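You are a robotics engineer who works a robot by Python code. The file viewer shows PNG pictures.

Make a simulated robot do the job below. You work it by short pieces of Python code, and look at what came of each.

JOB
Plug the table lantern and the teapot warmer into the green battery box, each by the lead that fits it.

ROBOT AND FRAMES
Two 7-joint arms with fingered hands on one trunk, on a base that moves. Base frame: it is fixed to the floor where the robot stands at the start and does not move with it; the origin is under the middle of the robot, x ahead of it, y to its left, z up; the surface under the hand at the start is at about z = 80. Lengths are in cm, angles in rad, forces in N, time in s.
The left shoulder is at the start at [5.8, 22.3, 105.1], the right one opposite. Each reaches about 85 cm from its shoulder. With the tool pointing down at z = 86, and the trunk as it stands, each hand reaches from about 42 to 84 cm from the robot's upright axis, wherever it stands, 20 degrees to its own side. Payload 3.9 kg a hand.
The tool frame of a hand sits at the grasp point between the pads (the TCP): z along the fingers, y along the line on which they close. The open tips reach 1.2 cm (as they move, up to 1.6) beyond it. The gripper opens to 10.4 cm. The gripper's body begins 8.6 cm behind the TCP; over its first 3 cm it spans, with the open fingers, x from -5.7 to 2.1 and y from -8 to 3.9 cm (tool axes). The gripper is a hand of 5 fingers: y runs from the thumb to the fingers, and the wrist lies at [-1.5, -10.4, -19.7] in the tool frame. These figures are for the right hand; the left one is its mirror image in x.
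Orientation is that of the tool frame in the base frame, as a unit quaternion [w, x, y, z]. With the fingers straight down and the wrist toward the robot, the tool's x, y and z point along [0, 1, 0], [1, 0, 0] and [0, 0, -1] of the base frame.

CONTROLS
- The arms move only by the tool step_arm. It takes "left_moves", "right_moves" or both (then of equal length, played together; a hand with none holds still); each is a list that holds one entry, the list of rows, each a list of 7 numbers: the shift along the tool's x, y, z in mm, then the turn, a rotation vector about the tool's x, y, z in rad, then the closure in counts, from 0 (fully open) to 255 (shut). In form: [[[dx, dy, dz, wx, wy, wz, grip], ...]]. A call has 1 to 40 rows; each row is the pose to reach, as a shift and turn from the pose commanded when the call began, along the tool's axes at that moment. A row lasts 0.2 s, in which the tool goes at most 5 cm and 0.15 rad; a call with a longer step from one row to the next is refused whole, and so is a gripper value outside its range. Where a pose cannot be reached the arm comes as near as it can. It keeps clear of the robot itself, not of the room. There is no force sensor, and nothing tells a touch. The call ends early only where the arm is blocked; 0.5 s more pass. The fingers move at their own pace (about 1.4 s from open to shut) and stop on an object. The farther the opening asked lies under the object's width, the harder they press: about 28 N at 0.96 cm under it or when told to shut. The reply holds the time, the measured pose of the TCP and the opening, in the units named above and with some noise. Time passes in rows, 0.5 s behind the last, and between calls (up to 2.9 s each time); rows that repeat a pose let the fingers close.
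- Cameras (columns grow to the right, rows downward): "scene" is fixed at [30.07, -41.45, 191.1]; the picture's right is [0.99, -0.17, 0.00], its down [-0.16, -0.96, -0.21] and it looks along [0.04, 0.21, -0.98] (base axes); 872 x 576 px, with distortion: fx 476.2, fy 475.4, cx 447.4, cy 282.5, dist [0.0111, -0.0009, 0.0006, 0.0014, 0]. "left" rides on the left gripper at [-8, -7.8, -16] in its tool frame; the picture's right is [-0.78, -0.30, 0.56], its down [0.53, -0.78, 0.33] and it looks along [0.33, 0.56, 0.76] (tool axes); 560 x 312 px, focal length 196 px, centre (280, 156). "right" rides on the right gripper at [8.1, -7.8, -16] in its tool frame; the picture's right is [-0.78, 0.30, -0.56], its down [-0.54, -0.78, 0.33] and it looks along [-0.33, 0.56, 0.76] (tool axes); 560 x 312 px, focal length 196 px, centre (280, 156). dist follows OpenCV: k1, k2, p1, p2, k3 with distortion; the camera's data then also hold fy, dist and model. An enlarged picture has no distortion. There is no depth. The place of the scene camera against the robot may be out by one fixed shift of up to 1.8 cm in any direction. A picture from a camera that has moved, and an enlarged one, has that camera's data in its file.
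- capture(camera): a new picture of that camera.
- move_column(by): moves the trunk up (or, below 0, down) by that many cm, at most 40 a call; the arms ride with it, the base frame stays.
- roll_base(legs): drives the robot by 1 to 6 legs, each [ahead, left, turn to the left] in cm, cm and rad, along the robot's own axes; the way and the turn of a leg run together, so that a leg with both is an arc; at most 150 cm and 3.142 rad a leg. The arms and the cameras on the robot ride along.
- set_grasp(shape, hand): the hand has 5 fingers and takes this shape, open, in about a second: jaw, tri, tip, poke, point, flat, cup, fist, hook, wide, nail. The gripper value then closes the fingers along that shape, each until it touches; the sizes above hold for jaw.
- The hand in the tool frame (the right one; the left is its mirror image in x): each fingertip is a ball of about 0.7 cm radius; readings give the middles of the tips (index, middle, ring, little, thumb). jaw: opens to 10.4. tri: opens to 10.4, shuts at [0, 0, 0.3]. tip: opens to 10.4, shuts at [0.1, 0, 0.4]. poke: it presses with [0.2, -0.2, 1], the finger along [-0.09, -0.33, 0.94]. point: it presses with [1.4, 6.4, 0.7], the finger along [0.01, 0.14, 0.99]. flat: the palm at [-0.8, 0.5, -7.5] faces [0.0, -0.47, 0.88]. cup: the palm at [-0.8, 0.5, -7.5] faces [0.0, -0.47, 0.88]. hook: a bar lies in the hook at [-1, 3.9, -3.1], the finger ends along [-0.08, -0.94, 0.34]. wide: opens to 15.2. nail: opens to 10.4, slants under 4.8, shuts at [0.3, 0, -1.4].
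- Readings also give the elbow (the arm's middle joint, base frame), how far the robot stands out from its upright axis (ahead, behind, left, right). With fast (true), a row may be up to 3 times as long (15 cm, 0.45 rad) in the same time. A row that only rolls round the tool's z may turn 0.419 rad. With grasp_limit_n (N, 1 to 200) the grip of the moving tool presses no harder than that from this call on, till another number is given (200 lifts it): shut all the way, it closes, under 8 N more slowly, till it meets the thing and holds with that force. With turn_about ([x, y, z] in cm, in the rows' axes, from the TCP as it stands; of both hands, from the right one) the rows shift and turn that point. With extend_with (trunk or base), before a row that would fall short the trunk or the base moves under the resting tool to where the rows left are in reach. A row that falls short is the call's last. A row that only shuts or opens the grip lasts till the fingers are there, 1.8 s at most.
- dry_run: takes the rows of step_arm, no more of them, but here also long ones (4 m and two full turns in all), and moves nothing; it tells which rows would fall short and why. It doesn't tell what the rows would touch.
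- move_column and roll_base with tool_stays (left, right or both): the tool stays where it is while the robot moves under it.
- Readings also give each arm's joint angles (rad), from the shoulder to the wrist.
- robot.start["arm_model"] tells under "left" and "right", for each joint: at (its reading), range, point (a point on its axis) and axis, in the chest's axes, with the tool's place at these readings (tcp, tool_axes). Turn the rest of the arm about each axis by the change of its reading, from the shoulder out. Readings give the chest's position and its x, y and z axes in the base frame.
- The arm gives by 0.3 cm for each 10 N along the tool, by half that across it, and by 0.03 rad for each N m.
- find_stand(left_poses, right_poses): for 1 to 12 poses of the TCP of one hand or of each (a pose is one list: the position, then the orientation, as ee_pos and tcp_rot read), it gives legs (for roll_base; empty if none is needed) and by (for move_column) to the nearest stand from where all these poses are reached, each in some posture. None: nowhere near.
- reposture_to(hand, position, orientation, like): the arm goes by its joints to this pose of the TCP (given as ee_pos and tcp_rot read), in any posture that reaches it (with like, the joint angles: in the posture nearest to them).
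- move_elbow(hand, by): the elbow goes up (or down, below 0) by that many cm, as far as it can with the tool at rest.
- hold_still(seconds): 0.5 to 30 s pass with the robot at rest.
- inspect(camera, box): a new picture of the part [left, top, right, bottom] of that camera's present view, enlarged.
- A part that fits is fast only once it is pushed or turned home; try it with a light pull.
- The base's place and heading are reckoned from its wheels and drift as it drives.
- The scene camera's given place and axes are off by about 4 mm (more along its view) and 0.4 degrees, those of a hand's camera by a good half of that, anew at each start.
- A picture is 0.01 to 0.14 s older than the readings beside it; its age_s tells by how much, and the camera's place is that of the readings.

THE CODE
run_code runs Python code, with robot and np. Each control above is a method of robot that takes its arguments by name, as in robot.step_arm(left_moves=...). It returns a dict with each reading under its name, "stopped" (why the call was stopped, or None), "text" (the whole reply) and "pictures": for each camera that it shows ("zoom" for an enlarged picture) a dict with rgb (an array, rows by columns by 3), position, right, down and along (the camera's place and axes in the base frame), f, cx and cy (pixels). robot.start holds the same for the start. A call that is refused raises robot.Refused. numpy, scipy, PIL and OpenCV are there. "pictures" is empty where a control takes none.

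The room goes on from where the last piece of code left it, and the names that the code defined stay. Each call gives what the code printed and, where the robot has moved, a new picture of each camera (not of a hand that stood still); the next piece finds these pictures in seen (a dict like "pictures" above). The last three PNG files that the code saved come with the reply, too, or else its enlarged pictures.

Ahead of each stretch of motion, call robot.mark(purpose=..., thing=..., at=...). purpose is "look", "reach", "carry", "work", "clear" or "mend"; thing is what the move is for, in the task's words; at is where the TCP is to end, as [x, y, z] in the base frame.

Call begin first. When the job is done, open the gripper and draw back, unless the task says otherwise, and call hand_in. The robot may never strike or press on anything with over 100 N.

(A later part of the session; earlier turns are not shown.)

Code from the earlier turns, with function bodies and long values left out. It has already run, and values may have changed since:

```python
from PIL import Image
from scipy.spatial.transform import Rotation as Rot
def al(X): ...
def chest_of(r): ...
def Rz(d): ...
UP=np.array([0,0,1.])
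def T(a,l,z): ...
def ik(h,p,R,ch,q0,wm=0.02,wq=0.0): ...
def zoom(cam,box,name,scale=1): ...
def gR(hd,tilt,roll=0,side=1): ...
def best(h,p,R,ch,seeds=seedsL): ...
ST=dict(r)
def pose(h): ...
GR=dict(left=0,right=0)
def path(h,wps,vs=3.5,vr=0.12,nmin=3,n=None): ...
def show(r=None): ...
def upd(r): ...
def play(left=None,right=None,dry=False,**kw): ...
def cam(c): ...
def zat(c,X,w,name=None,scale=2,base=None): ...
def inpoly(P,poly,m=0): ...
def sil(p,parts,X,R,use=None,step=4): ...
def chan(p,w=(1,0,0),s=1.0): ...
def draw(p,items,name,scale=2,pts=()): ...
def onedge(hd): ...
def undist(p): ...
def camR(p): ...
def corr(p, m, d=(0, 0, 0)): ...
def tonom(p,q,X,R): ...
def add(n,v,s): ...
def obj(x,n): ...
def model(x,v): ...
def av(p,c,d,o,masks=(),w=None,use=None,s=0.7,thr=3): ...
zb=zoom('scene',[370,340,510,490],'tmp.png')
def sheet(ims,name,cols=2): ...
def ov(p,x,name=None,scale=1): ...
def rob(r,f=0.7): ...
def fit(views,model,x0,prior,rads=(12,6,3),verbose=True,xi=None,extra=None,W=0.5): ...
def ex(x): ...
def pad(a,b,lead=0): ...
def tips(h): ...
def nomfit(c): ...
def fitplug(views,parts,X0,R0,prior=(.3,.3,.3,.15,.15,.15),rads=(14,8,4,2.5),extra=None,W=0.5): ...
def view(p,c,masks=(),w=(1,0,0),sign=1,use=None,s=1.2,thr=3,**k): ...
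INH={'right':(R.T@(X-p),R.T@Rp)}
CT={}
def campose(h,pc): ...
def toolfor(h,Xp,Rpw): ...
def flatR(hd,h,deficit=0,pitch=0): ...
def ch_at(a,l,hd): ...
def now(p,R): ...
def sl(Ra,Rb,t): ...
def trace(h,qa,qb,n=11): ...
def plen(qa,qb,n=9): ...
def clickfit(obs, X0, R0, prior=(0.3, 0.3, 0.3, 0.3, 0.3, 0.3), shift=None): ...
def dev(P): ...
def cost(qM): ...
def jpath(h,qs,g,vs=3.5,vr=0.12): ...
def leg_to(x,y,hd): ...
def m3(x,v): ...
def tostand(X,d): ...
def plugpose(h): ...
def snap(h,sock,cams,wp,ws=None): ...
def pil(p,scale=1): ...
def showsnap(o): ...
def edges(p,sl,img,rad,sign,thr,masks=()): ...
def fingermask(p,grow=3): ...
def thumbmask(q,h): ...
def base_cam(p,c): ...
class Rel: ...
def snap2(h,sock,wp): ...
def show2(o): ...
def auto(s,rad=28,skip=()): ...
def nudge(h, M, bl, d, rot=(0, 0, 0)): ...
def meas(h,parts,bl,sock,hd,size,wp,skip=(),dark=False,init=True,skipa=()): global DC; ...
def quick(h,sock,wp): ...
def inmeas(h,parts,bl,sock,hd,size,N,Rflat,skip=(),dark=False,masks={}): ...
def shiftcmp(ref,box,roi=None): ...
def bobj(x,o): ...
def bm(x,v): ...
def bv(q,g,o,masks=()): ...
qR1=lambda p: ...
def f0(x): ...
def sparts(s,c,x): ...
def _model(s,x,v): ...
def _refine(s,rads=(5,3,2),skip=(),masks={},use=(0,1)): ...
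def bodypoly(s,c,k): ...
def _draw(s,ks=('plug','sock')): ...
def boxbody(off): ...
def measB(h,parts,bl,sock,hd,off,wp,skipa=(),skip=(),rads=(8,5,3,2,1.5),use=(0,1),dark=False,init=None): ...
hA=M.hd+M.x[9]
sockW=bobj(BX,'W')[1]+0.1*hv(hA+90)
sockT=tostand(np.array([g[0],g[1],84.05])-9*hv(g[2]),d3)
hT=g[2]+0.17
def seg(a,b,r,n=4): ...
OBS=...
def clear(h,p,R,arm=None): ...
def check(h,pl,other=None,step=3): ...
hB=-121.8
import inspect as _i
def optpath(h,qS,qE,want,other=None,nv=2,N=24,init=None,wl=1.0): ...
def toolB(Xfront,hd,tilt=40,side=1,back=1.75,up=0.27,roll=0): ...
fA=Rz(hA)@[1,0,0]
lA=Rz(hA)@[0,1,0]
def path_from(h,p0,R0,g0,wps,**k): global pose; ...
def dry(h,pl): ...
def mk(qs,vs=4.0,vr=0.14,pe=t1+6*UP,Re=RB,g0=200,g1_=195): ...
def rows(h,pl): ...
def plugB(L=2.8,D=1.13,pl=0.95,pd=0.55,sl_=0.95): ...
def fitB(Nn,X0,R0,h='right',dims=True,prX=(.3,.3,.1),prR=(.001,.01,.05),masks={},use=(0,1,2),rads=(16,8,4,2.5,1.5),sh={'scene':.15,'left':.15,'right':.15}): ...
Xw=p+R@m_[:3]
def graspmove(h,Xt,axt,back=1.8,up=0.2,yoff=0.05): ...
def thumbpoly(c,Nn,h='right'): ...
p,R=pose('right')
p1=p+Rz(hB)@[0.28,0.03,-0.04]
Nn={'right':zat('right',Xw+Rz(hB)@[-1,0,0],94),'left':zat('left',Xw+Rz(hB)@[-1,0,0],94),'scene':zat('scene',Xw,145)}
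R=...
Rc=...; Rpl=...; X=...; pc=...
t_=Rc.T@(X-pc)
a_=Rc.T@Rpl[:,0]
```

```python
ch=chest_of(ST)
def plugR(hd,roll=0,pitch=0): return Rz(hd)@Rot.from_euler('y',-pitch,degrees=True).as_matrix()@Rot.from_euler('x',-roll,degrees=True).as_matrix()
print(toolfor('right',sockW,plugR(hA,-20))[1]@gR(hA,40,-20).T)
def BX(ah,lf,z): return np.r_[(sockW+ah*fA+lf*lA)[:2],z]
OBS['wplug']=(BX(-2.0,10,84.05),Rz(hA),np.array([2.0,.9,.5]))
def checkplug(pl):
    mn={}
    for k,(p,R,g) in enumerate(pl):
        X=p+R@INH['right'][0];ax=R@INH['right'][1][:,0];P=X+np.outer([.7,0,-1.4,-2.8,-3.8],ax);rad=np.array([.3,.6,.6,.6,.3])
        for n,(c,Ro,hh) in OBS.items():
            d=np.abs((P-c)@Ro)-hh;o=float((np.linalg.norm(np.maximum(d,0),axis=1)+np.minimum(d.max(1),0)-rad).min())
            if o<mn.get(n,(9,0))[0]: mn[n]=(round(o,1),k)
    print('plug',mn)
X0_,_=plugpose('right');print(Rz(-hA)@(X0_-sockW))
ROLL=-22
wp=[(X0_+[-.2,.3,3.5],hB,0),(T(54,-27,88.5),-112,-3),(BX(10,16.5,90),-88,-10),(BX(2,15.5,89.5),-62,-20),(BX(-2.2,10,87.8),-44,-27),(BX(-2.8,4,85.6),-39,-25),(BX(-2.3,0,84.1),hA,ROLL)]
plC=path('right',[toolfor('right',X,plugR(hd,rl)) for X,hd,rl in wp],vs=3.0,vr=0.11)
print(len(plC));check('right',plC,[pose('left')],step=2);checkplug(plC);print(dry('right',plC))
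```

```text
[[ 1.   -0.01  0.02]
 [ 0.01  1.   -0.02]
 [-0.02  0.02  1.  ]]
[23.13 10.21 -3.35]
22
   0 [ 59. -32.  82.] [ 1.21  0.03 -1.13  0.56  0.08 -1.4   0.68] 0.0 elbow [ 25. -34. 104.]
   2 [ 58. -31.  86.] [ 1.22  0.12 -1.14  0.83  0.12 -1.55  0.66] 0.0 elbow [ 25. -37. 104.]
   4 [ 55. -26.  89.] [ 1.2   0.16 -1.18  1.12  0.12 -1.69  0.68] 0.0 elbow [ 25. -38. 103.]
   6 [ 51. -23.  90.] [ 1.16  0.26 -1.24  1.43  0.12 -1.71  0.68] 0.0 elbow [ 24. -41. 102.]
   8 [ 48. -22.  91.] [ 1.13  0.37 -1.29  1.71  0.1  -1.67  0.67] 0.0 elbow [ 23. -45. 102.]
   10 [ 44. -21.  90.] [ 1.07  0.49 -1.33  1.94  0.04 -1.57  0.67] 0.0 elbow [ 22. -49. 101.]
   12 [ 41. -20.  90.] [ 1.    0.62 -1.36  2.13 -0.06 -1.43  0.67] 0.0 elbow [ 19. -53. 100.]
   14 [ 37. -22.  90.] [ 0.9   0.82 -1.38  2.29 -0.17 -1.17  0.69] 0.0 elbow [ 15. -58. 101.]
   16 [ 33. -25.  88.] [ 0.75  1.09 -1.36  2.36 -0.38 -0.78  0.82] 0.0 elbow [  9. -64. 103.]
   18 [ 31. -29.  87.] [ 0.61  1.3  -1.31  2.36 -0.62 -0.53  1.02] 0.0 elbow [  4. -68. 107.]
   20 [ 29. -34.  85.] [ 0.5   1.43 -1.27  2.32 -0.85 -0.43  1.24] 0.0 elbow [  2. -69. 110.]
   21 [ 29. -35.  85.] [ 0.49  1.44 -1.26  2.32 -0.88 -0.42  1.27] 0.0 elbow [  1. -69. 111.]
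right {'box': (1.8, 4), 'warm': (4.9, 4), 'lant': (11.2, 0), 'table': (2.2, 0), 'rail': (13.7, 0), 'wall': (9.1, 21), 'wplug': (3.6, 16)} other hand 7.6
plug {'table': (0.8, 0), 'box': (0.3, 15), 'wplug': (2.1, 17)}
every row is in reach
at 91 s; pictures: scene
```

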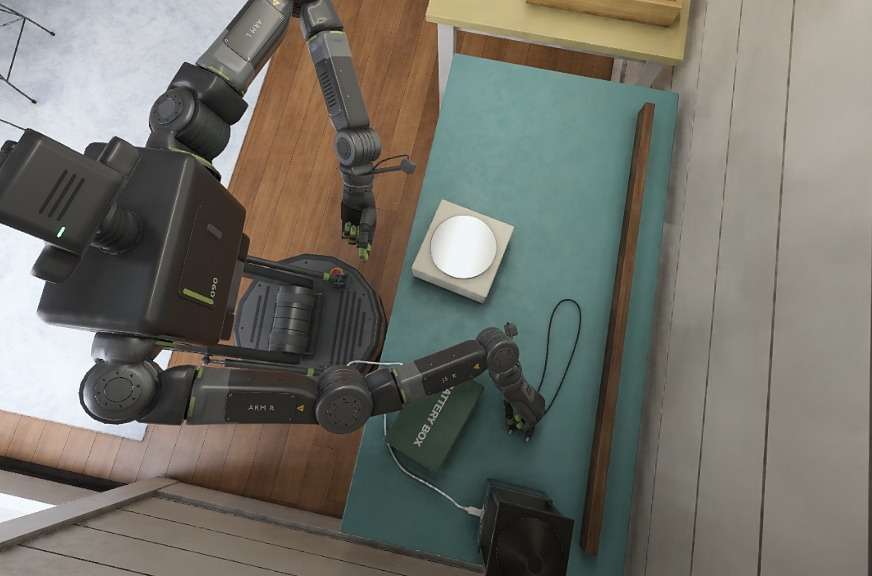

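```python
wp=[(X0_+[-.2,.3,3.8],hB,0),(T(54.5,-27,89.5),-112,-3),(BX(10,17.5,90.5),-88,-10),(BX(1.2,17,90.2),-62,-20),(BX(-2.9,10.5,88.2),-44,-27),(BX(-3.0,4,85.7),-39,-25),(BX(-2.3,0,84.1),hA,ROLL)]
plC=path('right',[toolfor('right',X,plugR(hd,rl)) for X,hd,rl in wp],vs=2.8,vr=0.11)
print(len(plC));check('right',plC,[pose('left')],step=4);checkplug(plC);t=dry('right',plC);print(t)
if t.startswith('every'):
    robot.mark(purpose='carry',thing='black lead, first plug to the battery box',at=[float(x) for x in plC[-1][0]])
    r=play(right=plC)
    Xc=plugpose('right')[0]
    Nn={'right':zat('right',Xc,130,'r.png'),'left':zat('left',Xc,94,'l.png'),'scene':zat('scene',Xc,145,'s.png')}
```

```text
23
   0 [ 59. -32.  82.] [ 1.21  0.02 -1.13  0.55  0.08 -1.4   0.68] 0.0 elbow [ 25. -34. 104.]
   4 [ 56. -27.  89.] [ 1.22  0.16 -1.17  1.07  0.13 -1.67  0.66] 0.0 elbow [ 25. -38. 104.]
   8 [ 49. -21.  91.] [ 1.16  0.33 -1.28  1.62  0.12 -1.68  0.67] 0.0 elbow [ 24. -43. 102.]
   12 [ 41. -19.  91.] [ 1.05  0.53 -1.37  2.07 -0.02 -1.5   0.68] 0.0 elbow [ 21. -50. 101.]
   16 [ 33. -23.  89.] [ 0.82  0.99 -1.4   2.38 -0.31 -0.94  0.77] 0.0 elbow [ 11. -62. 102.]
   20 [ 30. -32.  86.] [ 0.56  1.39 -1.3   2.34 -0.78 -0.46  1.17] 0.0 elbow [  2. -69. 109.]
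   22 [ 29. -35.  85.] [ 0.5   1.44 -1.28  2.32 -0.89 -0.42  1.27] 0.0 elbow [  1. -69. 111.]
right {'box': (2.6, 4), 'warm': (5.9, 4), 'lant': (11.2, 0), 'table': (2.1, 0), 'rail': (13.7, 0), 'wall': (9.1, 22), 'wplug': (4.3, 16)} other hand 6.3
plug {'table': (0.7, 0), 'box': (1.2, 15), 'wplug': (2.4, 18)}
every row is in reach
right rows 23 err [-0.46 -0.29 -0.23] [-0.14  0.04  0.02]
["right joints allow a turn about the tool's z of: [3.142, -0.175]"]
clock 95.7; stopped None; 
left [16.73, -11.47, 93.13] [-0.094, 0.058, 0.732, -0.673] open 1.84 idx [0.0, 1.51, 0.4] th [-0.03, -1.67, 0.31] 
   q [1.854, 1.162, -2.274, 2.318, 2.018, -0.443, 2.283] elbow [  0.94  37.29 118.05]
right [14.26, -43.34, 84.4] [0.366, 0.375, 0.85, 0.059] open 0.0 idx [0.27, 0.2, 0.38] th [-0.1, -0.63, 0.17] 
   q [0.55, 1.452, -1.337, 2.327, -0.897, -0.438, 1.279] elbow [  1.32 -69.57 110.79]
at 96 s; pictures: scene, right, r.png, l.png, s.png
```

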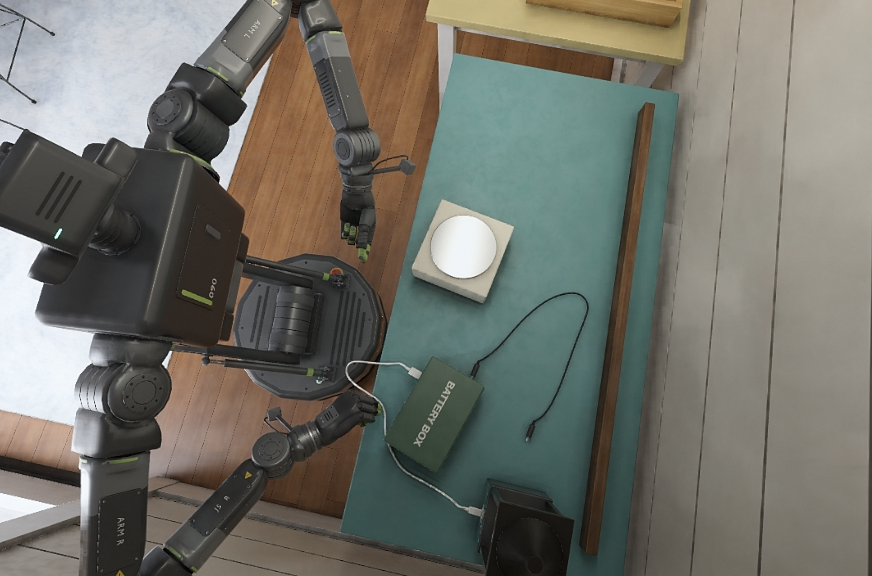

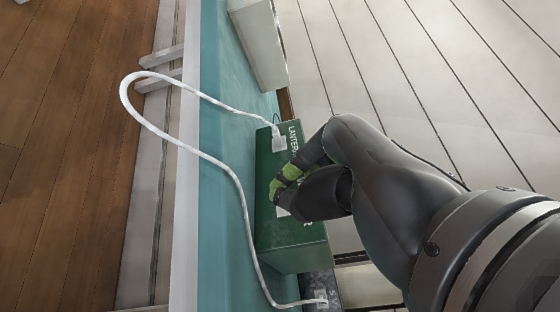

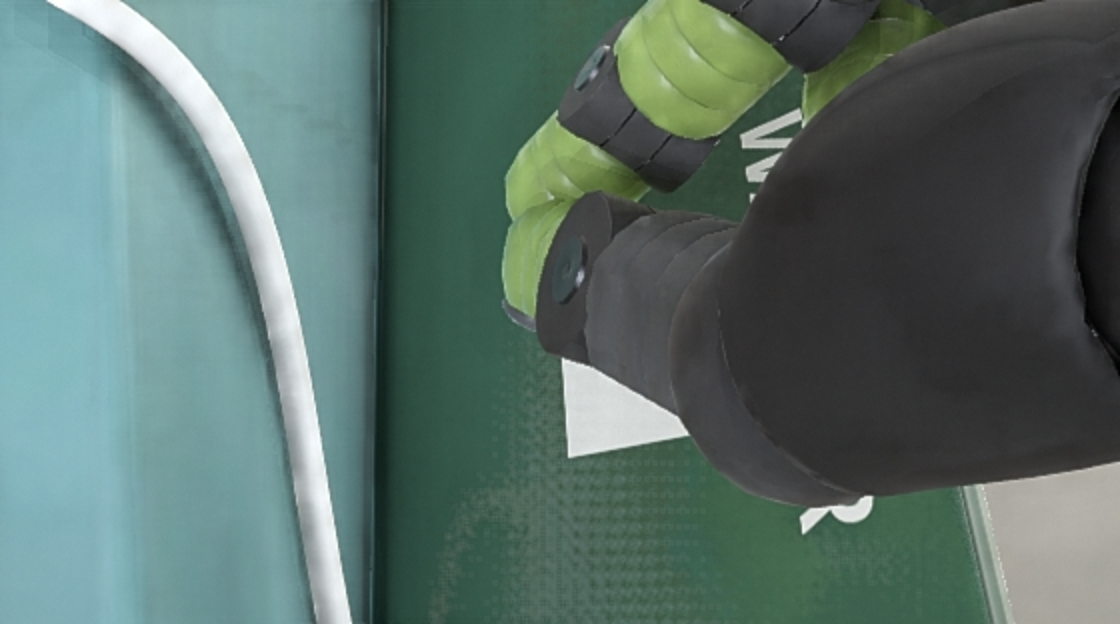

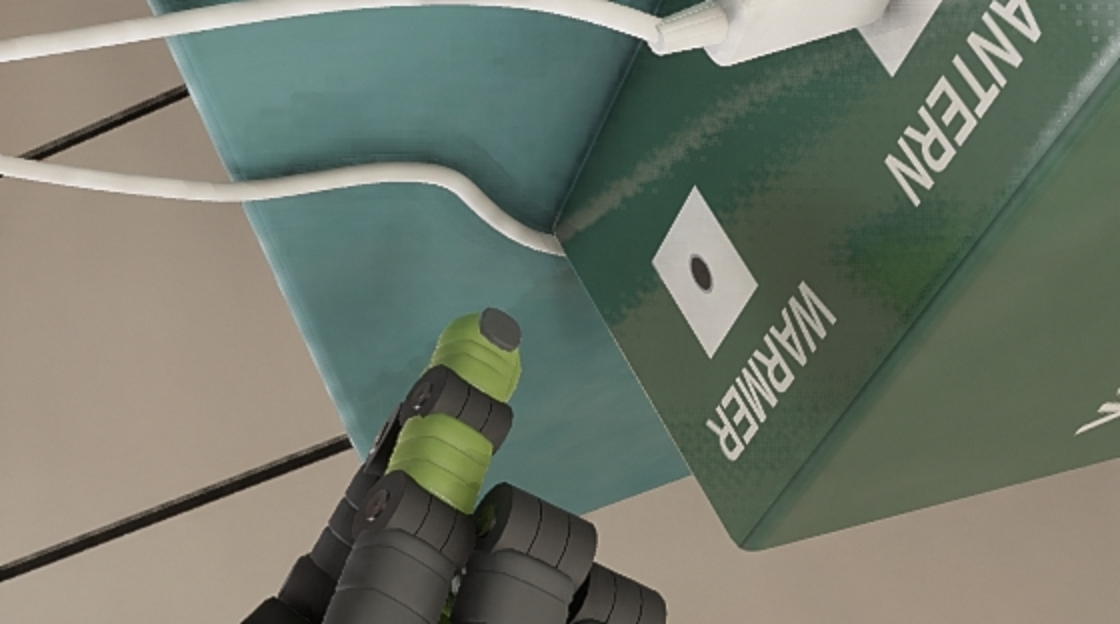

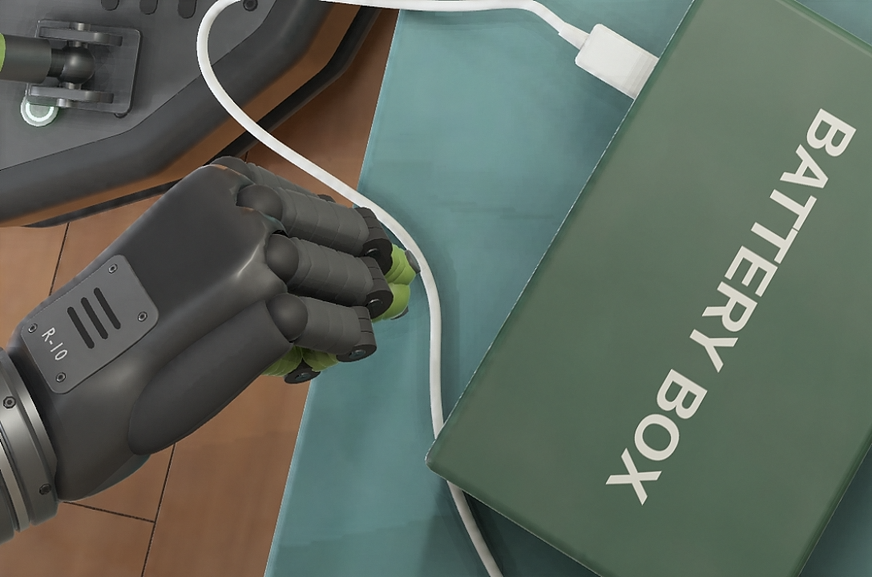

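```python
zs=zoom('scene',[450,280,600,400],'s.png')
zs2=zoom('scene',[440,280,660,450],'s2.png')
pl_=cam('left');Image.fromarray(pl_['rgb']).resize((1120,624),Image.BICUBIC).save('l.png')
shiftcmp(zb,[370,340,510,490],(380,150,620,520))
print(r['text'])
```

```text
shift cm (right,down) [0.05 0.07] turn deg 0.28 cc 0.984
clock: 95.7
left_ee_pos: [16.73, -11.47, 93.13]
left_tcp_rot: [-0.094, 0.058, 0.732, -0.673]
left_opening: 1.84
left_shape: tip
left_fingertips: [[0.0, 1.51, 0.4], [0.81, -0.43, -4.79], [2.52, -0.71, -5.5], [3.75, -0.76, -6.17], [-0.03, -1.67, 0.31]]
left_joint angles: [1.854, 1.162, -2.274, 2.318, 2.018, -0.443, 2.283]
left_elbow: [14.42, 34.4, 118.05]
right_ee_pos: [14.26, -43.34, 84.4]
right_tcp_rot: [0.366, 0.375, 0.85, 0.059]
right_opening: 0.0
right_shape: tip
right_fingertips: [[0.27, 0.2, 0.38], [-0.91, -0.21, -5.97], [-2.48, -0.36, -6.56], [-3.67, -0.45, -7.01], [-0.1, -0.63, 0.17]]
right_joint angles: [0.55, 1.452, -1.337, 2.327, -0.897, -0.438, 1.279]
right_elbow: [-24.04, -65.3, 110.79]
right joints allow a turn about the tool's z of: [3.142, -0.175]
trunk travel left (down, up): [-27.5, 11.6]
robot x, y, heading: [-15.04, -11.25, -0.272]
stands out: [38.2, 38.2, 59.1, 61.5]
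chest position: [-16.62, -11.01, 116.0]
chest axes: [[0.9633, -0.2637, -0.0499], [0.264, 0.9645, 0.0003], [0.0481, -0.0135, 0.9988]]
at 96 s; pictures: s2.png, l.png, tmp.png
```

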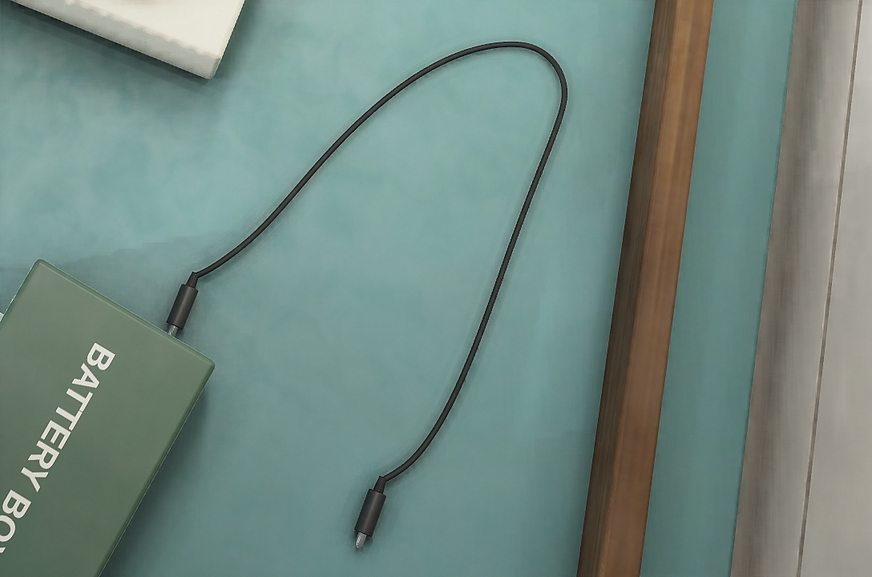

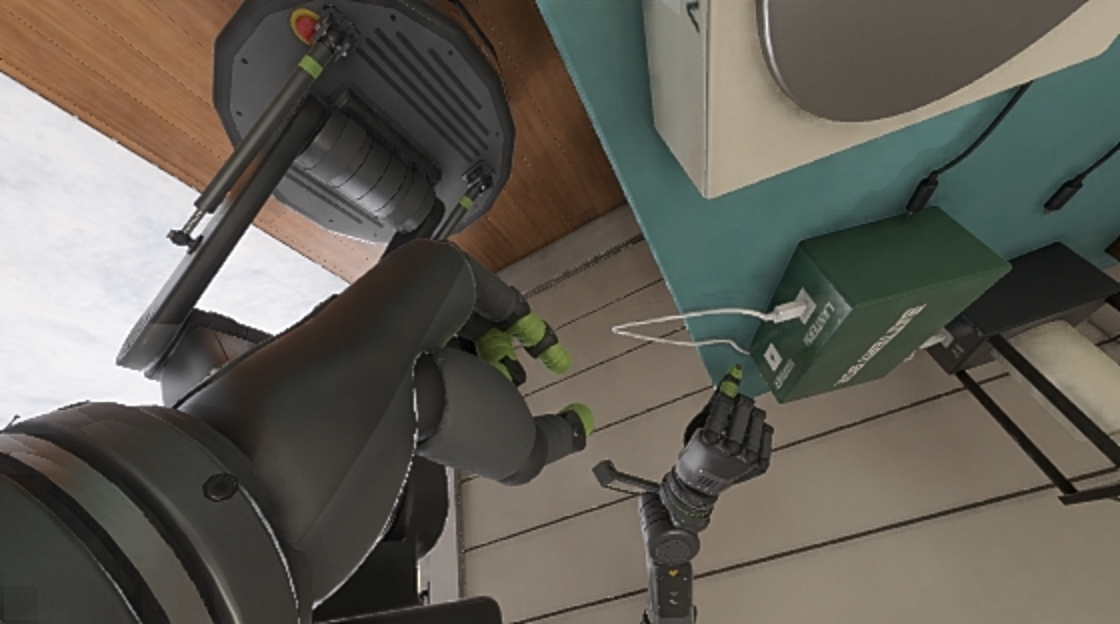

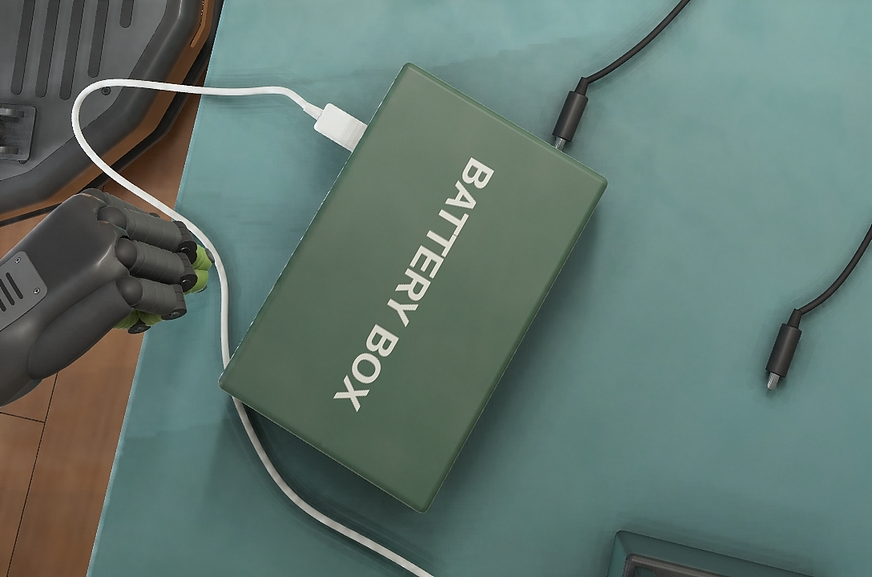

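```python
zs=zat('scene',T(48.3,-22,80.7),145,'s.png')
q=base_cam(zs,'scene')
zl=zat('left',T(48.3,-22,80.7),94,'l.png')
ch=chest_of(ST);qL=np.array(ST['left_joint angles'])
def toolN(Xfront,hd,tilt=10,side=1,back=1.7,roll=0,pz=(-.3,0,-1.0)):
    R=gR(hd,tilt,roll,side);return Xfront-Rz(hd)@[back,0,0]-R@np.array(pz),R
X1=T(48.0,-23.6,80.68)
for tilt in(0,15,25):
    print('tilt',tilt)
    p,R=toolN(X1,-122,tilt)
    for sd in(qL,[1,.3,-1.5,1.2,0,-1.2,0]):
        q_,e,P,mg=ik('left',p,R,ch,sd);print(' pick',q_,round(e,1),round(mg,2),{k:round(v,1) for k,v in clear('left',p,R,P)[0].items() if v<4})
    qp=q_
    for nm,X,hd in(('W',sockW,hA),('T',sockT,hT)):
        for roll in(0,20,40,60,80):
            p,R=toolN(X,hd,tilt,roll=roll);q_,e,P,mg=best('left',p,R,ch,[qp,qL,[.9,-.3,-1.5,1.4,0,-1.9,2.5],[1.5,.3,-2.1,1.6,1.2,-.8,2.5]]);print(' ',nm,roll,q_,round(e,1),round(mg,2),{k:round(v,1) for k,v in clear('left',p,R,P)[0].items() if v<4})
```

```text
tilt 0
 pick [ 1.2  -0.06 -1.43  1.04  0.61 -1.06  0.95] 0.0 0.34 {'box': 0.4, 'table': 0.4}
 pick [ 1.2  -0.06 -1.43  1.04  0.61 -1.06  0.95] 0.0 0.34 {'box': 0.4, 'table': 0.4}
  W 0 [ 1.25 -0.38 -1.57  1.17  0.88 -1.88  2.61] 10.1 0.02 {'box': 0.1, 'table': 3.8}
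  W 20 [ 1.32 -0.38 -1.57  1.08  1.11 -1.68  2.6 ] 4.2 0.02 {'box': 0.1, 'table': 2.9}
  W 40 [ 1.35 -0.32 -1.59  1.03  1.34 -1.46  2.51] 0.0 0.08 {'box': -0.4, 'table': 2.0, 'wplug': 2.6}
  W 60 [ 1.24 -0.14 -1.49  1.16  1.45 -1.24  2.39] 0.0 0.26 {'box': -0.4, 'table': 1.3, 'wplug': 0.5}
  W 80 [ 1.09 -0.04 -1.38  1.15  1.63 -1.07  2.12] 0.0 0.36 {'box': -0.4, 'table': 0.7, 'wplug': -0.3}
  T 0 [ 1.65  0.45 -2.04  1.92  1.21 -1.74  2.81] 0.0 0.2 {'warm': -0.2, 'table': 3.8}
  T 20 [ 1.5   0.71 -1.78  1.95  1.22 -1.59  2.57] 0.0 0.41 {'warm': -0.2, 'table': 2.9}
  T 40 [ 1.33  0.88 -1.55  1.9   1.37 -1.4   2.31] 0.0 0.6 {'warm': -0.5, 'table': 2.0}
  T 60 [ 1.15  0.97 -1.36  1.77  1.64 -1.26  1.99] 0.0 0.75 {'warm': -0.5, 'table': 1.2}
  T 80 [ 0.88  0.95 -1.08  1.58  1.91 -1.29  1.67] 0.0 0.72 {'warm': -0.5, 'table': 0.7}
tilt 15
 pick [ 1.14  0.05 -1.36  1.09  0.75 -0.88  0.93] 0.0 0.45 {'box': 1.8, 'table': 0.4}
 pick [ 1.14  0.05 -1.36  1.09  0.75 -0.88  0.93] 0.0 0.45 {'box': 1.8, 'table': 0.4}
  W 0 [ 1.15 -0.38 -1.57  1.26  0.6  -1.9   2.72] 8.0 0.02 {'box': 1.0, 'table': 3.8}
  W 20 [ 1.24 -0.38 -1.57  1.19  0.87 -1.7   2.81] 2.2 0.02 {'box': 1.0, 'table': 2.9}
  W 40 [ 1.15 -0.26 -1.42  1.28  0.89 -1.55  2.78] 0.0 0.14 {'box': 1.0, 'table': 2.0, 'wplug': 2.6}
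  W 60 [ 0.98 -0.11 -1.25  1.39  0.93 -1.35  2.66] 0.0 0.29 {'box': 1.0, 'table': 1.2, 'wplug': 0.6}
  W 80 [ 0.87 -0.   -1.18  1.39  1.16 -1.08  2.48] 0.0 0.4 {'box': 1.0, 'table': 0.7, 'wplug': -0.2}
  T 0 [ 0.17 -0.18 -0.34  2.08 -0.84 -1.88  1.29] 0.0 0.13 {'warm': 1.0, 'table': 3.8}
  T 20 [ 1.18  0.79 -1.46  2.12  0.85 -1.7   2.7 ] 0.0 0.3 {'warm': 1.0, 'table': 2.9}
  T 40 [ 0.97  0.94 -1.19  2.07  1.06 -1.43  2.5 ] 0.0 0.44 {'warm': 1.0, 'table': 2.0}
  T 60 [ 0.86  1.04 -1.09  1.95  1.4  -1.15  2.25] 0.0 0.57 {'warm': 1.0, 'table': 1.2}
  T 80 [ 0.64  1.02 -0.88  1.76  1.78 -1.09  1.91] 0.0 0.75 {'warm': 1.0, 'table': 0.7}
tilt 25
 pick [ 1.1   0.1  -1.31  1.09  0.88 -0.75  0.87] 0.0 0.5 {'box': 2.2, 'warm': 3.3, 'table': 0.4}
 pick [ 1.1   0.1  -1.31  1.09  0.88 -0.75  0.87] 0.0 0.5 {'box': 2.2, 'warm': 3.3, 'table': 0.4}
  W 0 [ 1.06 -0.38 -1.57  1.3   0.37 -1.92  2.76] 6.8 0.02 {'box': 1.1, 'table': 3.7}
  W 20 [ 1.16 -0.38 -1.57  1.25  0.66 -1.74  2.93] 1.4 0.02 {'box': 1.1, 'table': 2.8}
  W 40 [ 0.91 -0.28 -1.26  1.38  0.48 -1.65  2.8 ] 0.0 0.12 {'box': 1.1, 'table': 2.0, 'wplug': 2.6}
  W 60 [ 0.76 -0.16 -1.09  1.49  0.57 -1.44  2.72] 0.0 0.24 {'box': 1.1, 'table': 1.2, 'wplug': 0.8}
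  W 80 [ 0.65 -0.07 -0.98  1.51  0.79 -1.18  2.6 ] 0.0 0.33 {'box': 1.1, 'table': 0.7, 'wplug': 0.2}
  T 0 [ 0.09 -0.1  -0.38  2.15 -0.77 -1.77  1.46] 0.0 0.24 {'warm': 1.1, 'table': 3.7}
  T 20 [ 0.74  0.74 -1.04  2.2   0.49 -1.83  2.59] 0.0 0.18 {'warm': 1.1, 'table': 2.8}
  T 40 [ 0.57  0.85 -0.77  2.17  0.78 -1.55  2.51] 0.0 0.35 {'warm': 1.1, 'table': 1.9}
  T 60 [ 0.45  0.93 -0.62  2.05  1.14 -1.26  2.36] 0.0 0.46 {'warm': 1.1, 'table': 1.2}
  T 80 [ 0.49  1.05 -0.76  1.88  1.64 -0.95  2.1 ] 0.0 0.63 {'warm': 1.1, 'table': 0.7}
at 96 s; pictures: s.png, l.png
```

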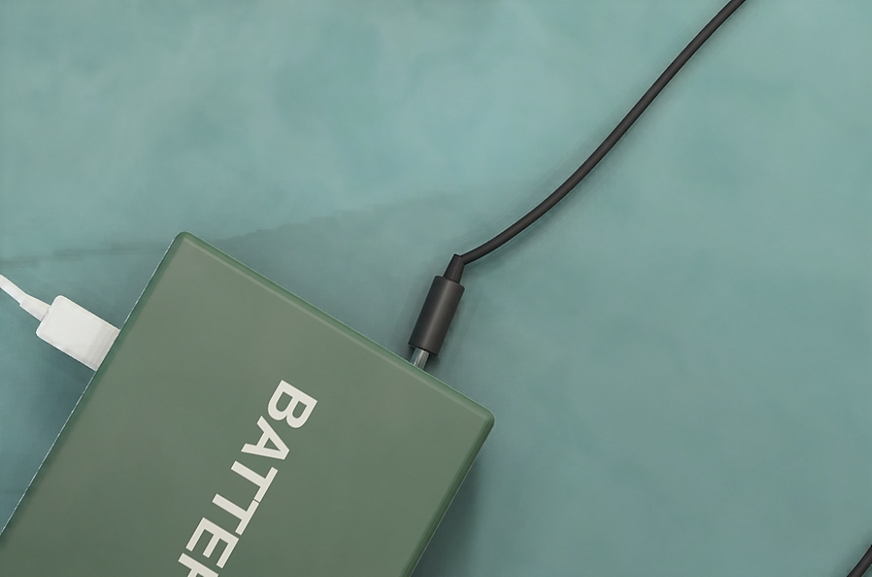

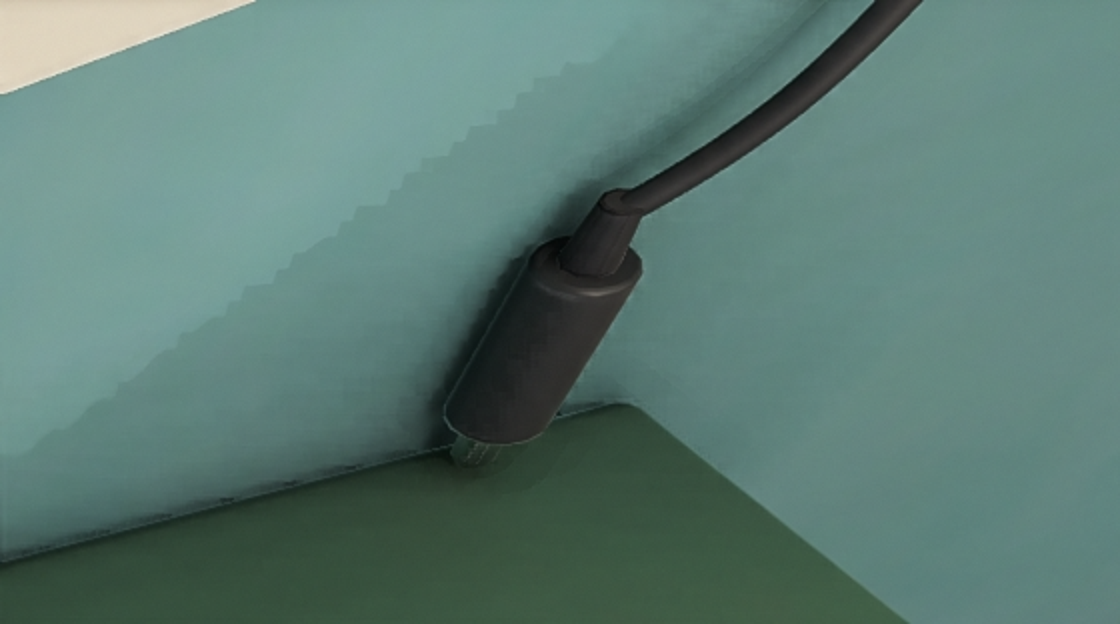

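```python
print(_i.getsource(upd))
X1=T(48.0,-23.6,80.68)
robot.mark(purpose='mend',thing='black lead, fallen first plug',at=[float(x) for x in toolN(X1,-122,12)[0]])
r=upd(robot.set_grasp(shape='nail',hand='left'));GR['left']=0;show(r);print(ST['left_fingertips'])
Nn={'left':zat('left',T(48.3,-22,80.7),94),'scene':zat('scene',T(48.3,-22,80.7),145)}
X1,R1,dm,_=fitB(Nn,X1,Rz(-122),h='scene',dims=False,prX=(.6,.6,.1),prR=(.001,.01,.1),rads=(30,16,8,4,2),use=(0,2))
```

```text
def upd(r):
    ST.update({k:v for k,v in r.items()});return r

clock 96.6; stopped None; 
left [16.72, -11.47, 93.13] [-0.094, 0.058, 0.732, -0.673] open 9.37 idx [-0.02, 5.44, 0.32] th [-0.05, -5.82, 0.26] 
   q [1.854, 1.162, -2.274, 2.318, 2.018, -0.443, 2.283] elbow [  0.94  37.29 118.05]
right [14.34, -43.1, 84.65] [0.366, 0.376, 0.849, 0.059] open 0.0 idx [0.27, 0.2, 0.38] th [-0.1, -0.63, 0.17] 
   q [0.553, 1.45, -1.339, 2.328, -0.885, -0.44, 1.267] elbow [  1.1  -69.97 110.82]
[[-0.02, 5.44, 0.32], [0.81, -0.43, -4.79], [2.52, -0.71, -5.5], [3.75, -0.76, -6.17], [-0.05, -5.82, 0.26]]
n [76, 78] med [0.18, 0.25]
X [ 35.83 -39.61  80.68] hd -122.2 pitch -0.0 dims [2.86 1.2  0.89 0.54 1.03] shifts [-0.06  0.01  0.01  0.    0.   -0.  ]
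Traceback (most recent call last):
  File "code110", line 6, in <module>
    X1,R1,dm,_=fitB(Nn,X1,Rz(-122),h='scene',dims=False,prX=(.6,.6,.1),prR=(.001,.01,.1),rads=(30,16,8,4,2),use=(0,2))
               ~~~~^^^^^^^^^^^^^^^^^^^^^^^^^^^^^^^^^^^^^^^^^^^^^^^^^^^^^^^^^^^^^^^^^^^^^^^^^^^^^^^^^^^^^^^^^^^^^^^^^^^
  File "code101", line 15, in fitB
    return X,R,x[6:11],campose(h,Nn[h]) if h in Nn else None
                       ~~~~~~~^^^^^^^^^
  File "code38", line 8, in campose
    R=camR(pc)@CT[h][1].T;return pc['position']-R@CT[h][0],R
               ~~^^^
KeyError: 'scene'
at 97 s; pictures: scene, left, tmp.png, o1.png, o2.png
```

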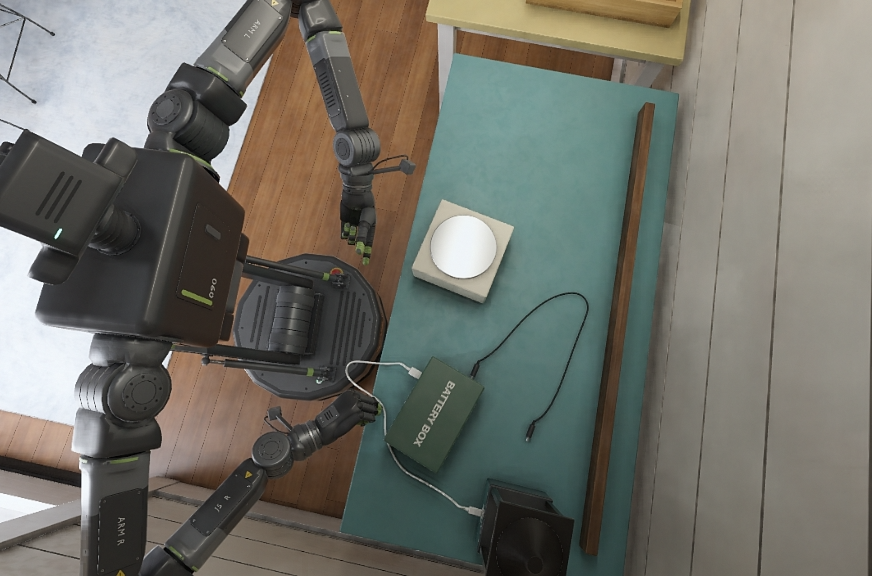

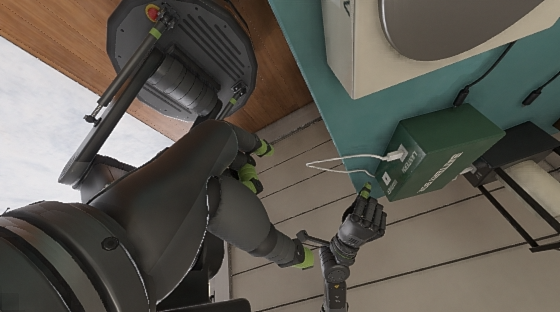

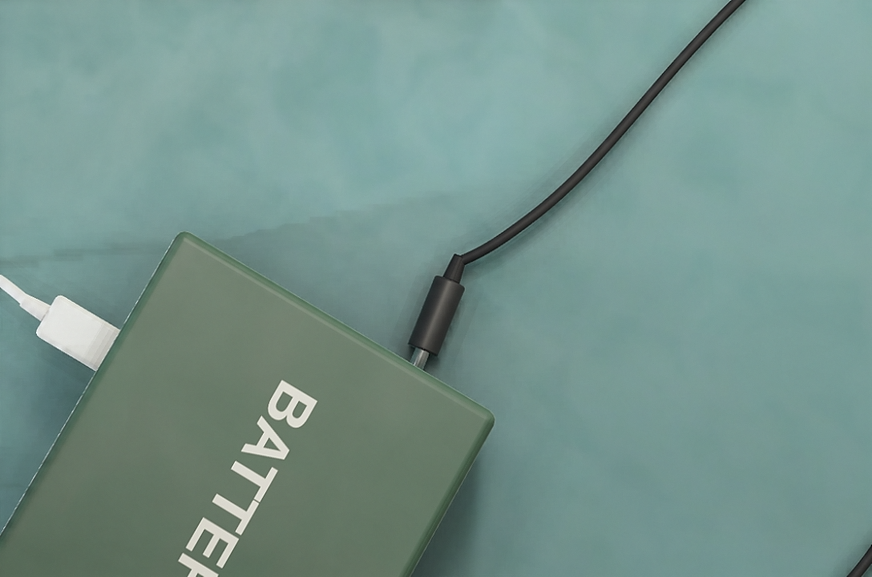

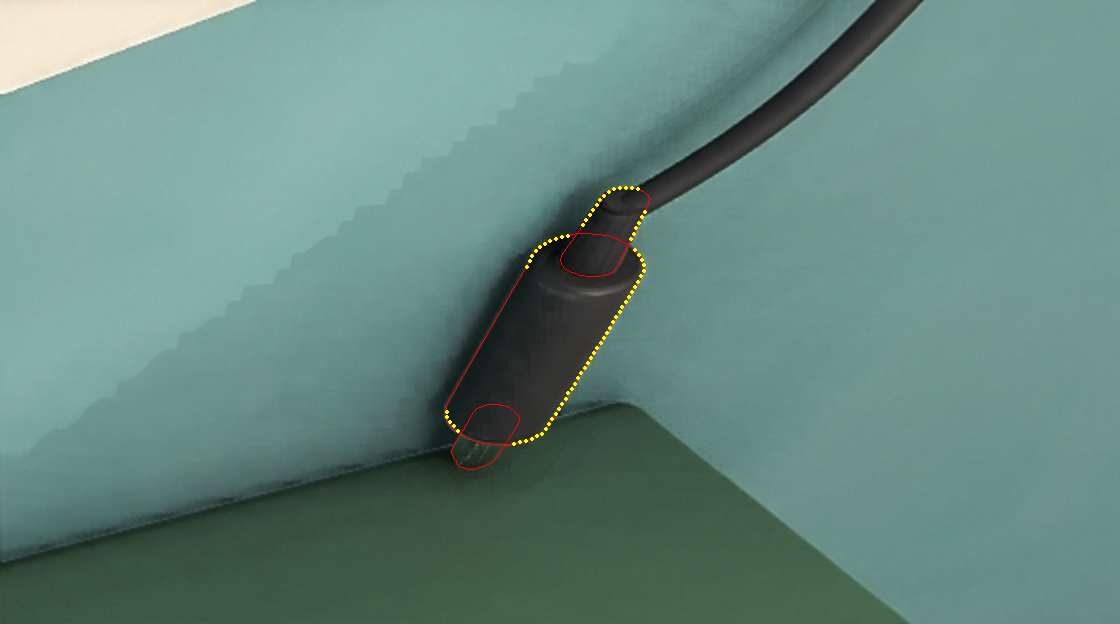

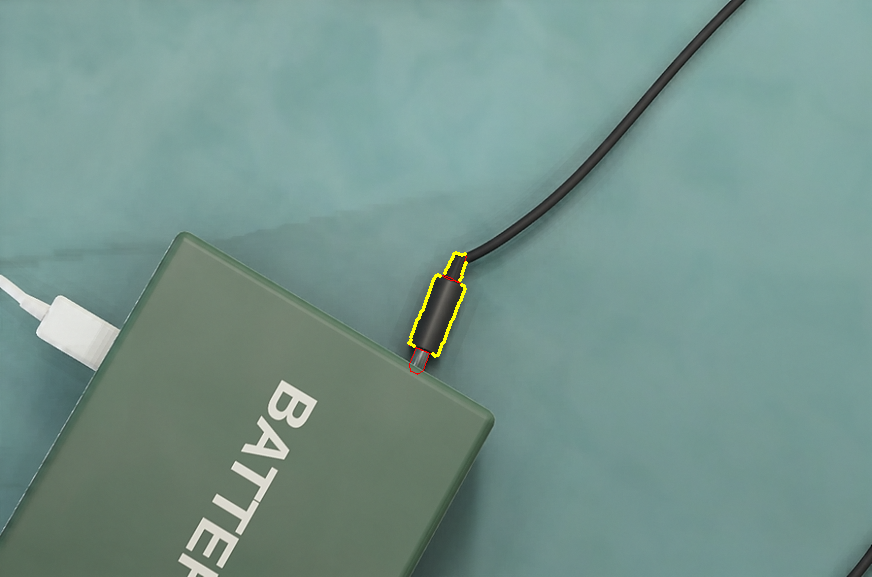

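```python
X1=np.array([35.83,-39.61,80.68]);h1=-122.2;ch=chest_of(ST)
TILT=10
pg,Rg=toolN(X1,h1,TILT);pre=pg+5.5*UP-Rz(h1)@[0.6,0,0]
qL=np.array(ST['left_joint angles']);qE2,e,P,mg=ik('left',pre,Rg,ch,[1.15,0.05,-1.36,1.2,0.72,-1.0,0.93]);print(qE2,e)
qs=optpath('left',qL,qE2,{'warm':6,'box':5,'table':5,'wplug':5})
print(qs)
def mkp(h,qs,pe,Re,g0,g1_,vs=4.0,vr=0.135,gf=0.7):
    pl=jpath(h,qs,0,vs=vs,vr=vr)
    dp=pe-pl[-1][0];dr=Rot.from_matrix(Re@pl[-1][1].T).as_rotvec();N=len(pl)
    return [(p+dp*(k+1)/N,Rot.from_rotvec(dr*(k+1)/N).as_matrix()@R,g0+(g1_-g0)*min(1,(k+1)/N/gf)) for k,(p,R,g) in enumerate(pl)]
plL=mkp('left',qs,pre,Rg,0,198,gf=0.55);print(len(plL));check('left',plL,step=2);print(dry('left',plL))
pR,RR=pose('right');qR=np.array(ST['right_joint angles'])
for d in((-1,-10,4),(-3,-9,5),(0,-12,5),(-3,-7,7),(2,-14,8)):
    p=pR+Rz(hA)@np.array(d,float);q_,e,P,mg=ik('right',p,RR,ch,qR,wq=.02);c=p+RR@CT['right'][0];dd=sockW-c;dc_=CT['right'][1].T@(RR.T@dd);dA=Rz(-hA)@dd
    print(d,al(p).round(),q_,round(e,1),round(mg,2),'px',(np.array([280,156])+196*dc_[:2]/dc_[2]).round(),'dist %.0f az %.0f el %.0f'%(np.linalg.norm(dd),np.degrees(np.arctan2(dA[1],dA[0])),np.degrees(np.arcsin(-dA[2]/np.linalg.norm(dA)))),{k:round(v,1) for k,v in clear('right',p,RR,P)[0].items() if v<10})
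```

```text
[ 1.27  0.06 -1.4   1.19  0.79 -1.03  0.97] 0.003952343696346162
[[ 1.85  1.16 -2.27  2.32  2.02 -0.44  2.28]
 [ 1.74  0.82 -1.83  2.05  1.76 -0.73  1.95]
 [ 1.56  0.46 -1.6   1.64  1.36 -0.95  1.47]
 [ 1.27  0.06 -1.4   1.19  0.79 -1.03  0.97]]
19
   0 [20. -5. 93.] [ 1.77  1.17 -2.17  2.31  1.96 -0.49  2.31] 0.0 elbow [  1.  37. 117.]
   2 [22. -6. 95.] [ 1.69  1.1  -1.97  2.25  1.89 -0.6   2.26] 0.0 elbow [  4.  36. 116.]
   4 [24. -8. 96.] [ 1.65  0.99 -1.82  2.18  1.82 -0.71  2.15] 0.0 elbow [  7.  35. 116.]
   6 [ 27. -10.  97.] [ 1.63  0.87 -1.72  2.09  1.73 -0.79  2.02] 0.0 elbow [ 10.  32. 116.]
   8 [ 30. -12.  97.] [ 1.61  0.75 -1.66  1.97  1.64 -0.86  1.86] 0.0 elbow [ 13.  30. 116.]
   10 [ 34. -13.  96.] [ 1.6   0.62 -1.63  1.83  1.53 -0.92  1.69] 0.0 elbow [ 16.  27. 115.]
   12 [ 39. -15.  94.] [ 1.58  0.48 -1.62  1.67  1.4  -0.94  1.51] 0.0 elbow [ 18.  23. 115.]
   14 [ 44. -18.  92.] [ 1.55  0.32 -1.64  1.49  1.25 -0.92  1.34] 0.0 elbow [ 21.  18. 114.]
   16 [ 47. -20.  88.] [ 1.5   0.15 -1.67  1.29  1.07 -0.89  1.19] 0.0 elbow [ 22.  13. 112.]
   18 [ 48. -22.  85.] [ 1.44  0.06 -1.67  1.19  0.96 -0.89  1.11] 0.0 elbow [ 22.  10. 110.]
left {'box': (2.2, 18), 'warm': (5.9, 4), 'lant': (21.6, 18), 'table': (5.9, 18), 'rail': (25.1, 18), 'wall': (58.2, 18), 'wplug': (9.2, 18)} other hand 99
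every row is in reach
(-1, -10, 4) [ 25. -44.  89.] [ 0.39  1.85 -1.3   2.36 -1.69 -0.51  2.15] 0.1 0.16 px [254. 157.] dist 31 az 43 el 16 {'box': 7.2, 'table': 8.9, 'wall': 8.6}
(-3, -9, 5) [ 23. -43.  90.] [ 0.44  1.88 -1.37  2.44 -1.6  -0.51  2.03] 0.1 0.07 px [252. 171.] dist 32 az 39 el 17 {'box': 9.0, 'wall': 8.6}
(0, -12, 5) [ 25. -46.  90.] [ 0.27  1.93 -1.2   2.32 -1.8  -0.58  2.32] 0.1 0.2 px [246. 145.] dist 32 az 47 el 17 {'box': 7.9, 'table': 9.7, 'wall': 9.3}
(-3, -7, 7) [ 24. -41.  92.] [ 0.57  1.87 -1.38  2.49 -1.45 -0.41  1.93] 0.4 0.02 px [240. 183.] dist 32 az 36 el 21 {'box': 9.5, 'wall': 8.5}
(2, -14, 8) [ 27. -49.  93.] [ 0.13  2.07 -1.06  2.28 -1.87 -0.68  2.52] 0.1 0.23 px [224. 132.] dist 33 az 52 el 22 {'box': 9.8}
at 99 s; pictures: scene
```

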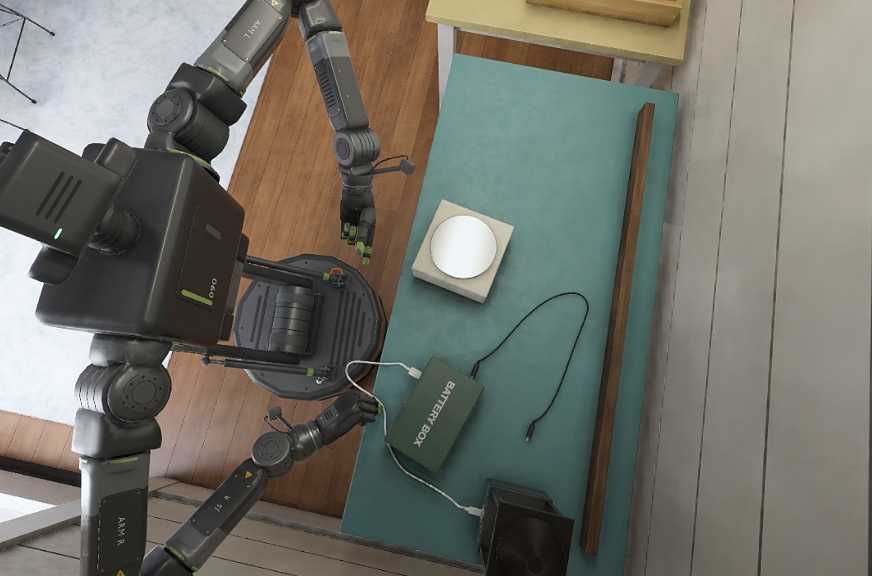

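```python
pRo=pR+Rz(hA)@np.array([0,-12,5.])
plR=path('right',[(pRo,RR,200)],vs=2.0)
a,b=pad(plL,plR);print(dry('right',plR))
r=play(left=a,right=b)
print(ST['left_fingertips'])
pL,RL=pose('left')
zl=zat('left',(pL+X1)/2,170,'l.png')
zs=zat('scene',X1,145,'s.png')
zr=zat('right',sockW,130,'r.png')
```

```text
every row is in reach
left rows 19 err [-0.18 -0.23  0.02] [ 0.12  0.02 -0.2 ]
right rows 19 err [ 0.24 -0.16 -0.27] [-0.06  0.05 -0.14]
["left joints allow a turn about the tool's z of: [0.349, -1.047]", "right joints allow a turn about the tool's z of: [1.222, -1.571]"]
clock 106.1; stopped None; 
left [36.94, -37.79, 85.16] [0.041, 0.873, 0.48, -0.076] open 2.37 idx [-0.35, 1.94, -1.41] th [-0.23, -2.02, -1.54] 
   q [1.66, 0.009, -2.032, 1.204, 1.182, -0.682, 1.285] elbow [ 22.67   8.51 116.21]
right [6.92, -52.5, 89.38] [0.366, 0.377, 0.849, 0.058] open 2.41 idx [-0.07, 1.78, 0.4] th [0.04, -1.93, 0.33] 
   q [0.525, 1.904, -1.384, 2.321, -1.866, -0.476, 2.361] elbow [ -5.5  -69.55 123.84]
[[-0.35, 1.94, -1.41], [0.81, -0.43, -4.79], [2.52, -0.71, -5.5], [3.63, -0.78, -6.24], [-0.23, -2.02, -1.54]]
at 106 s; pictures: scene, right, left, l.png, s.png, r.png
```

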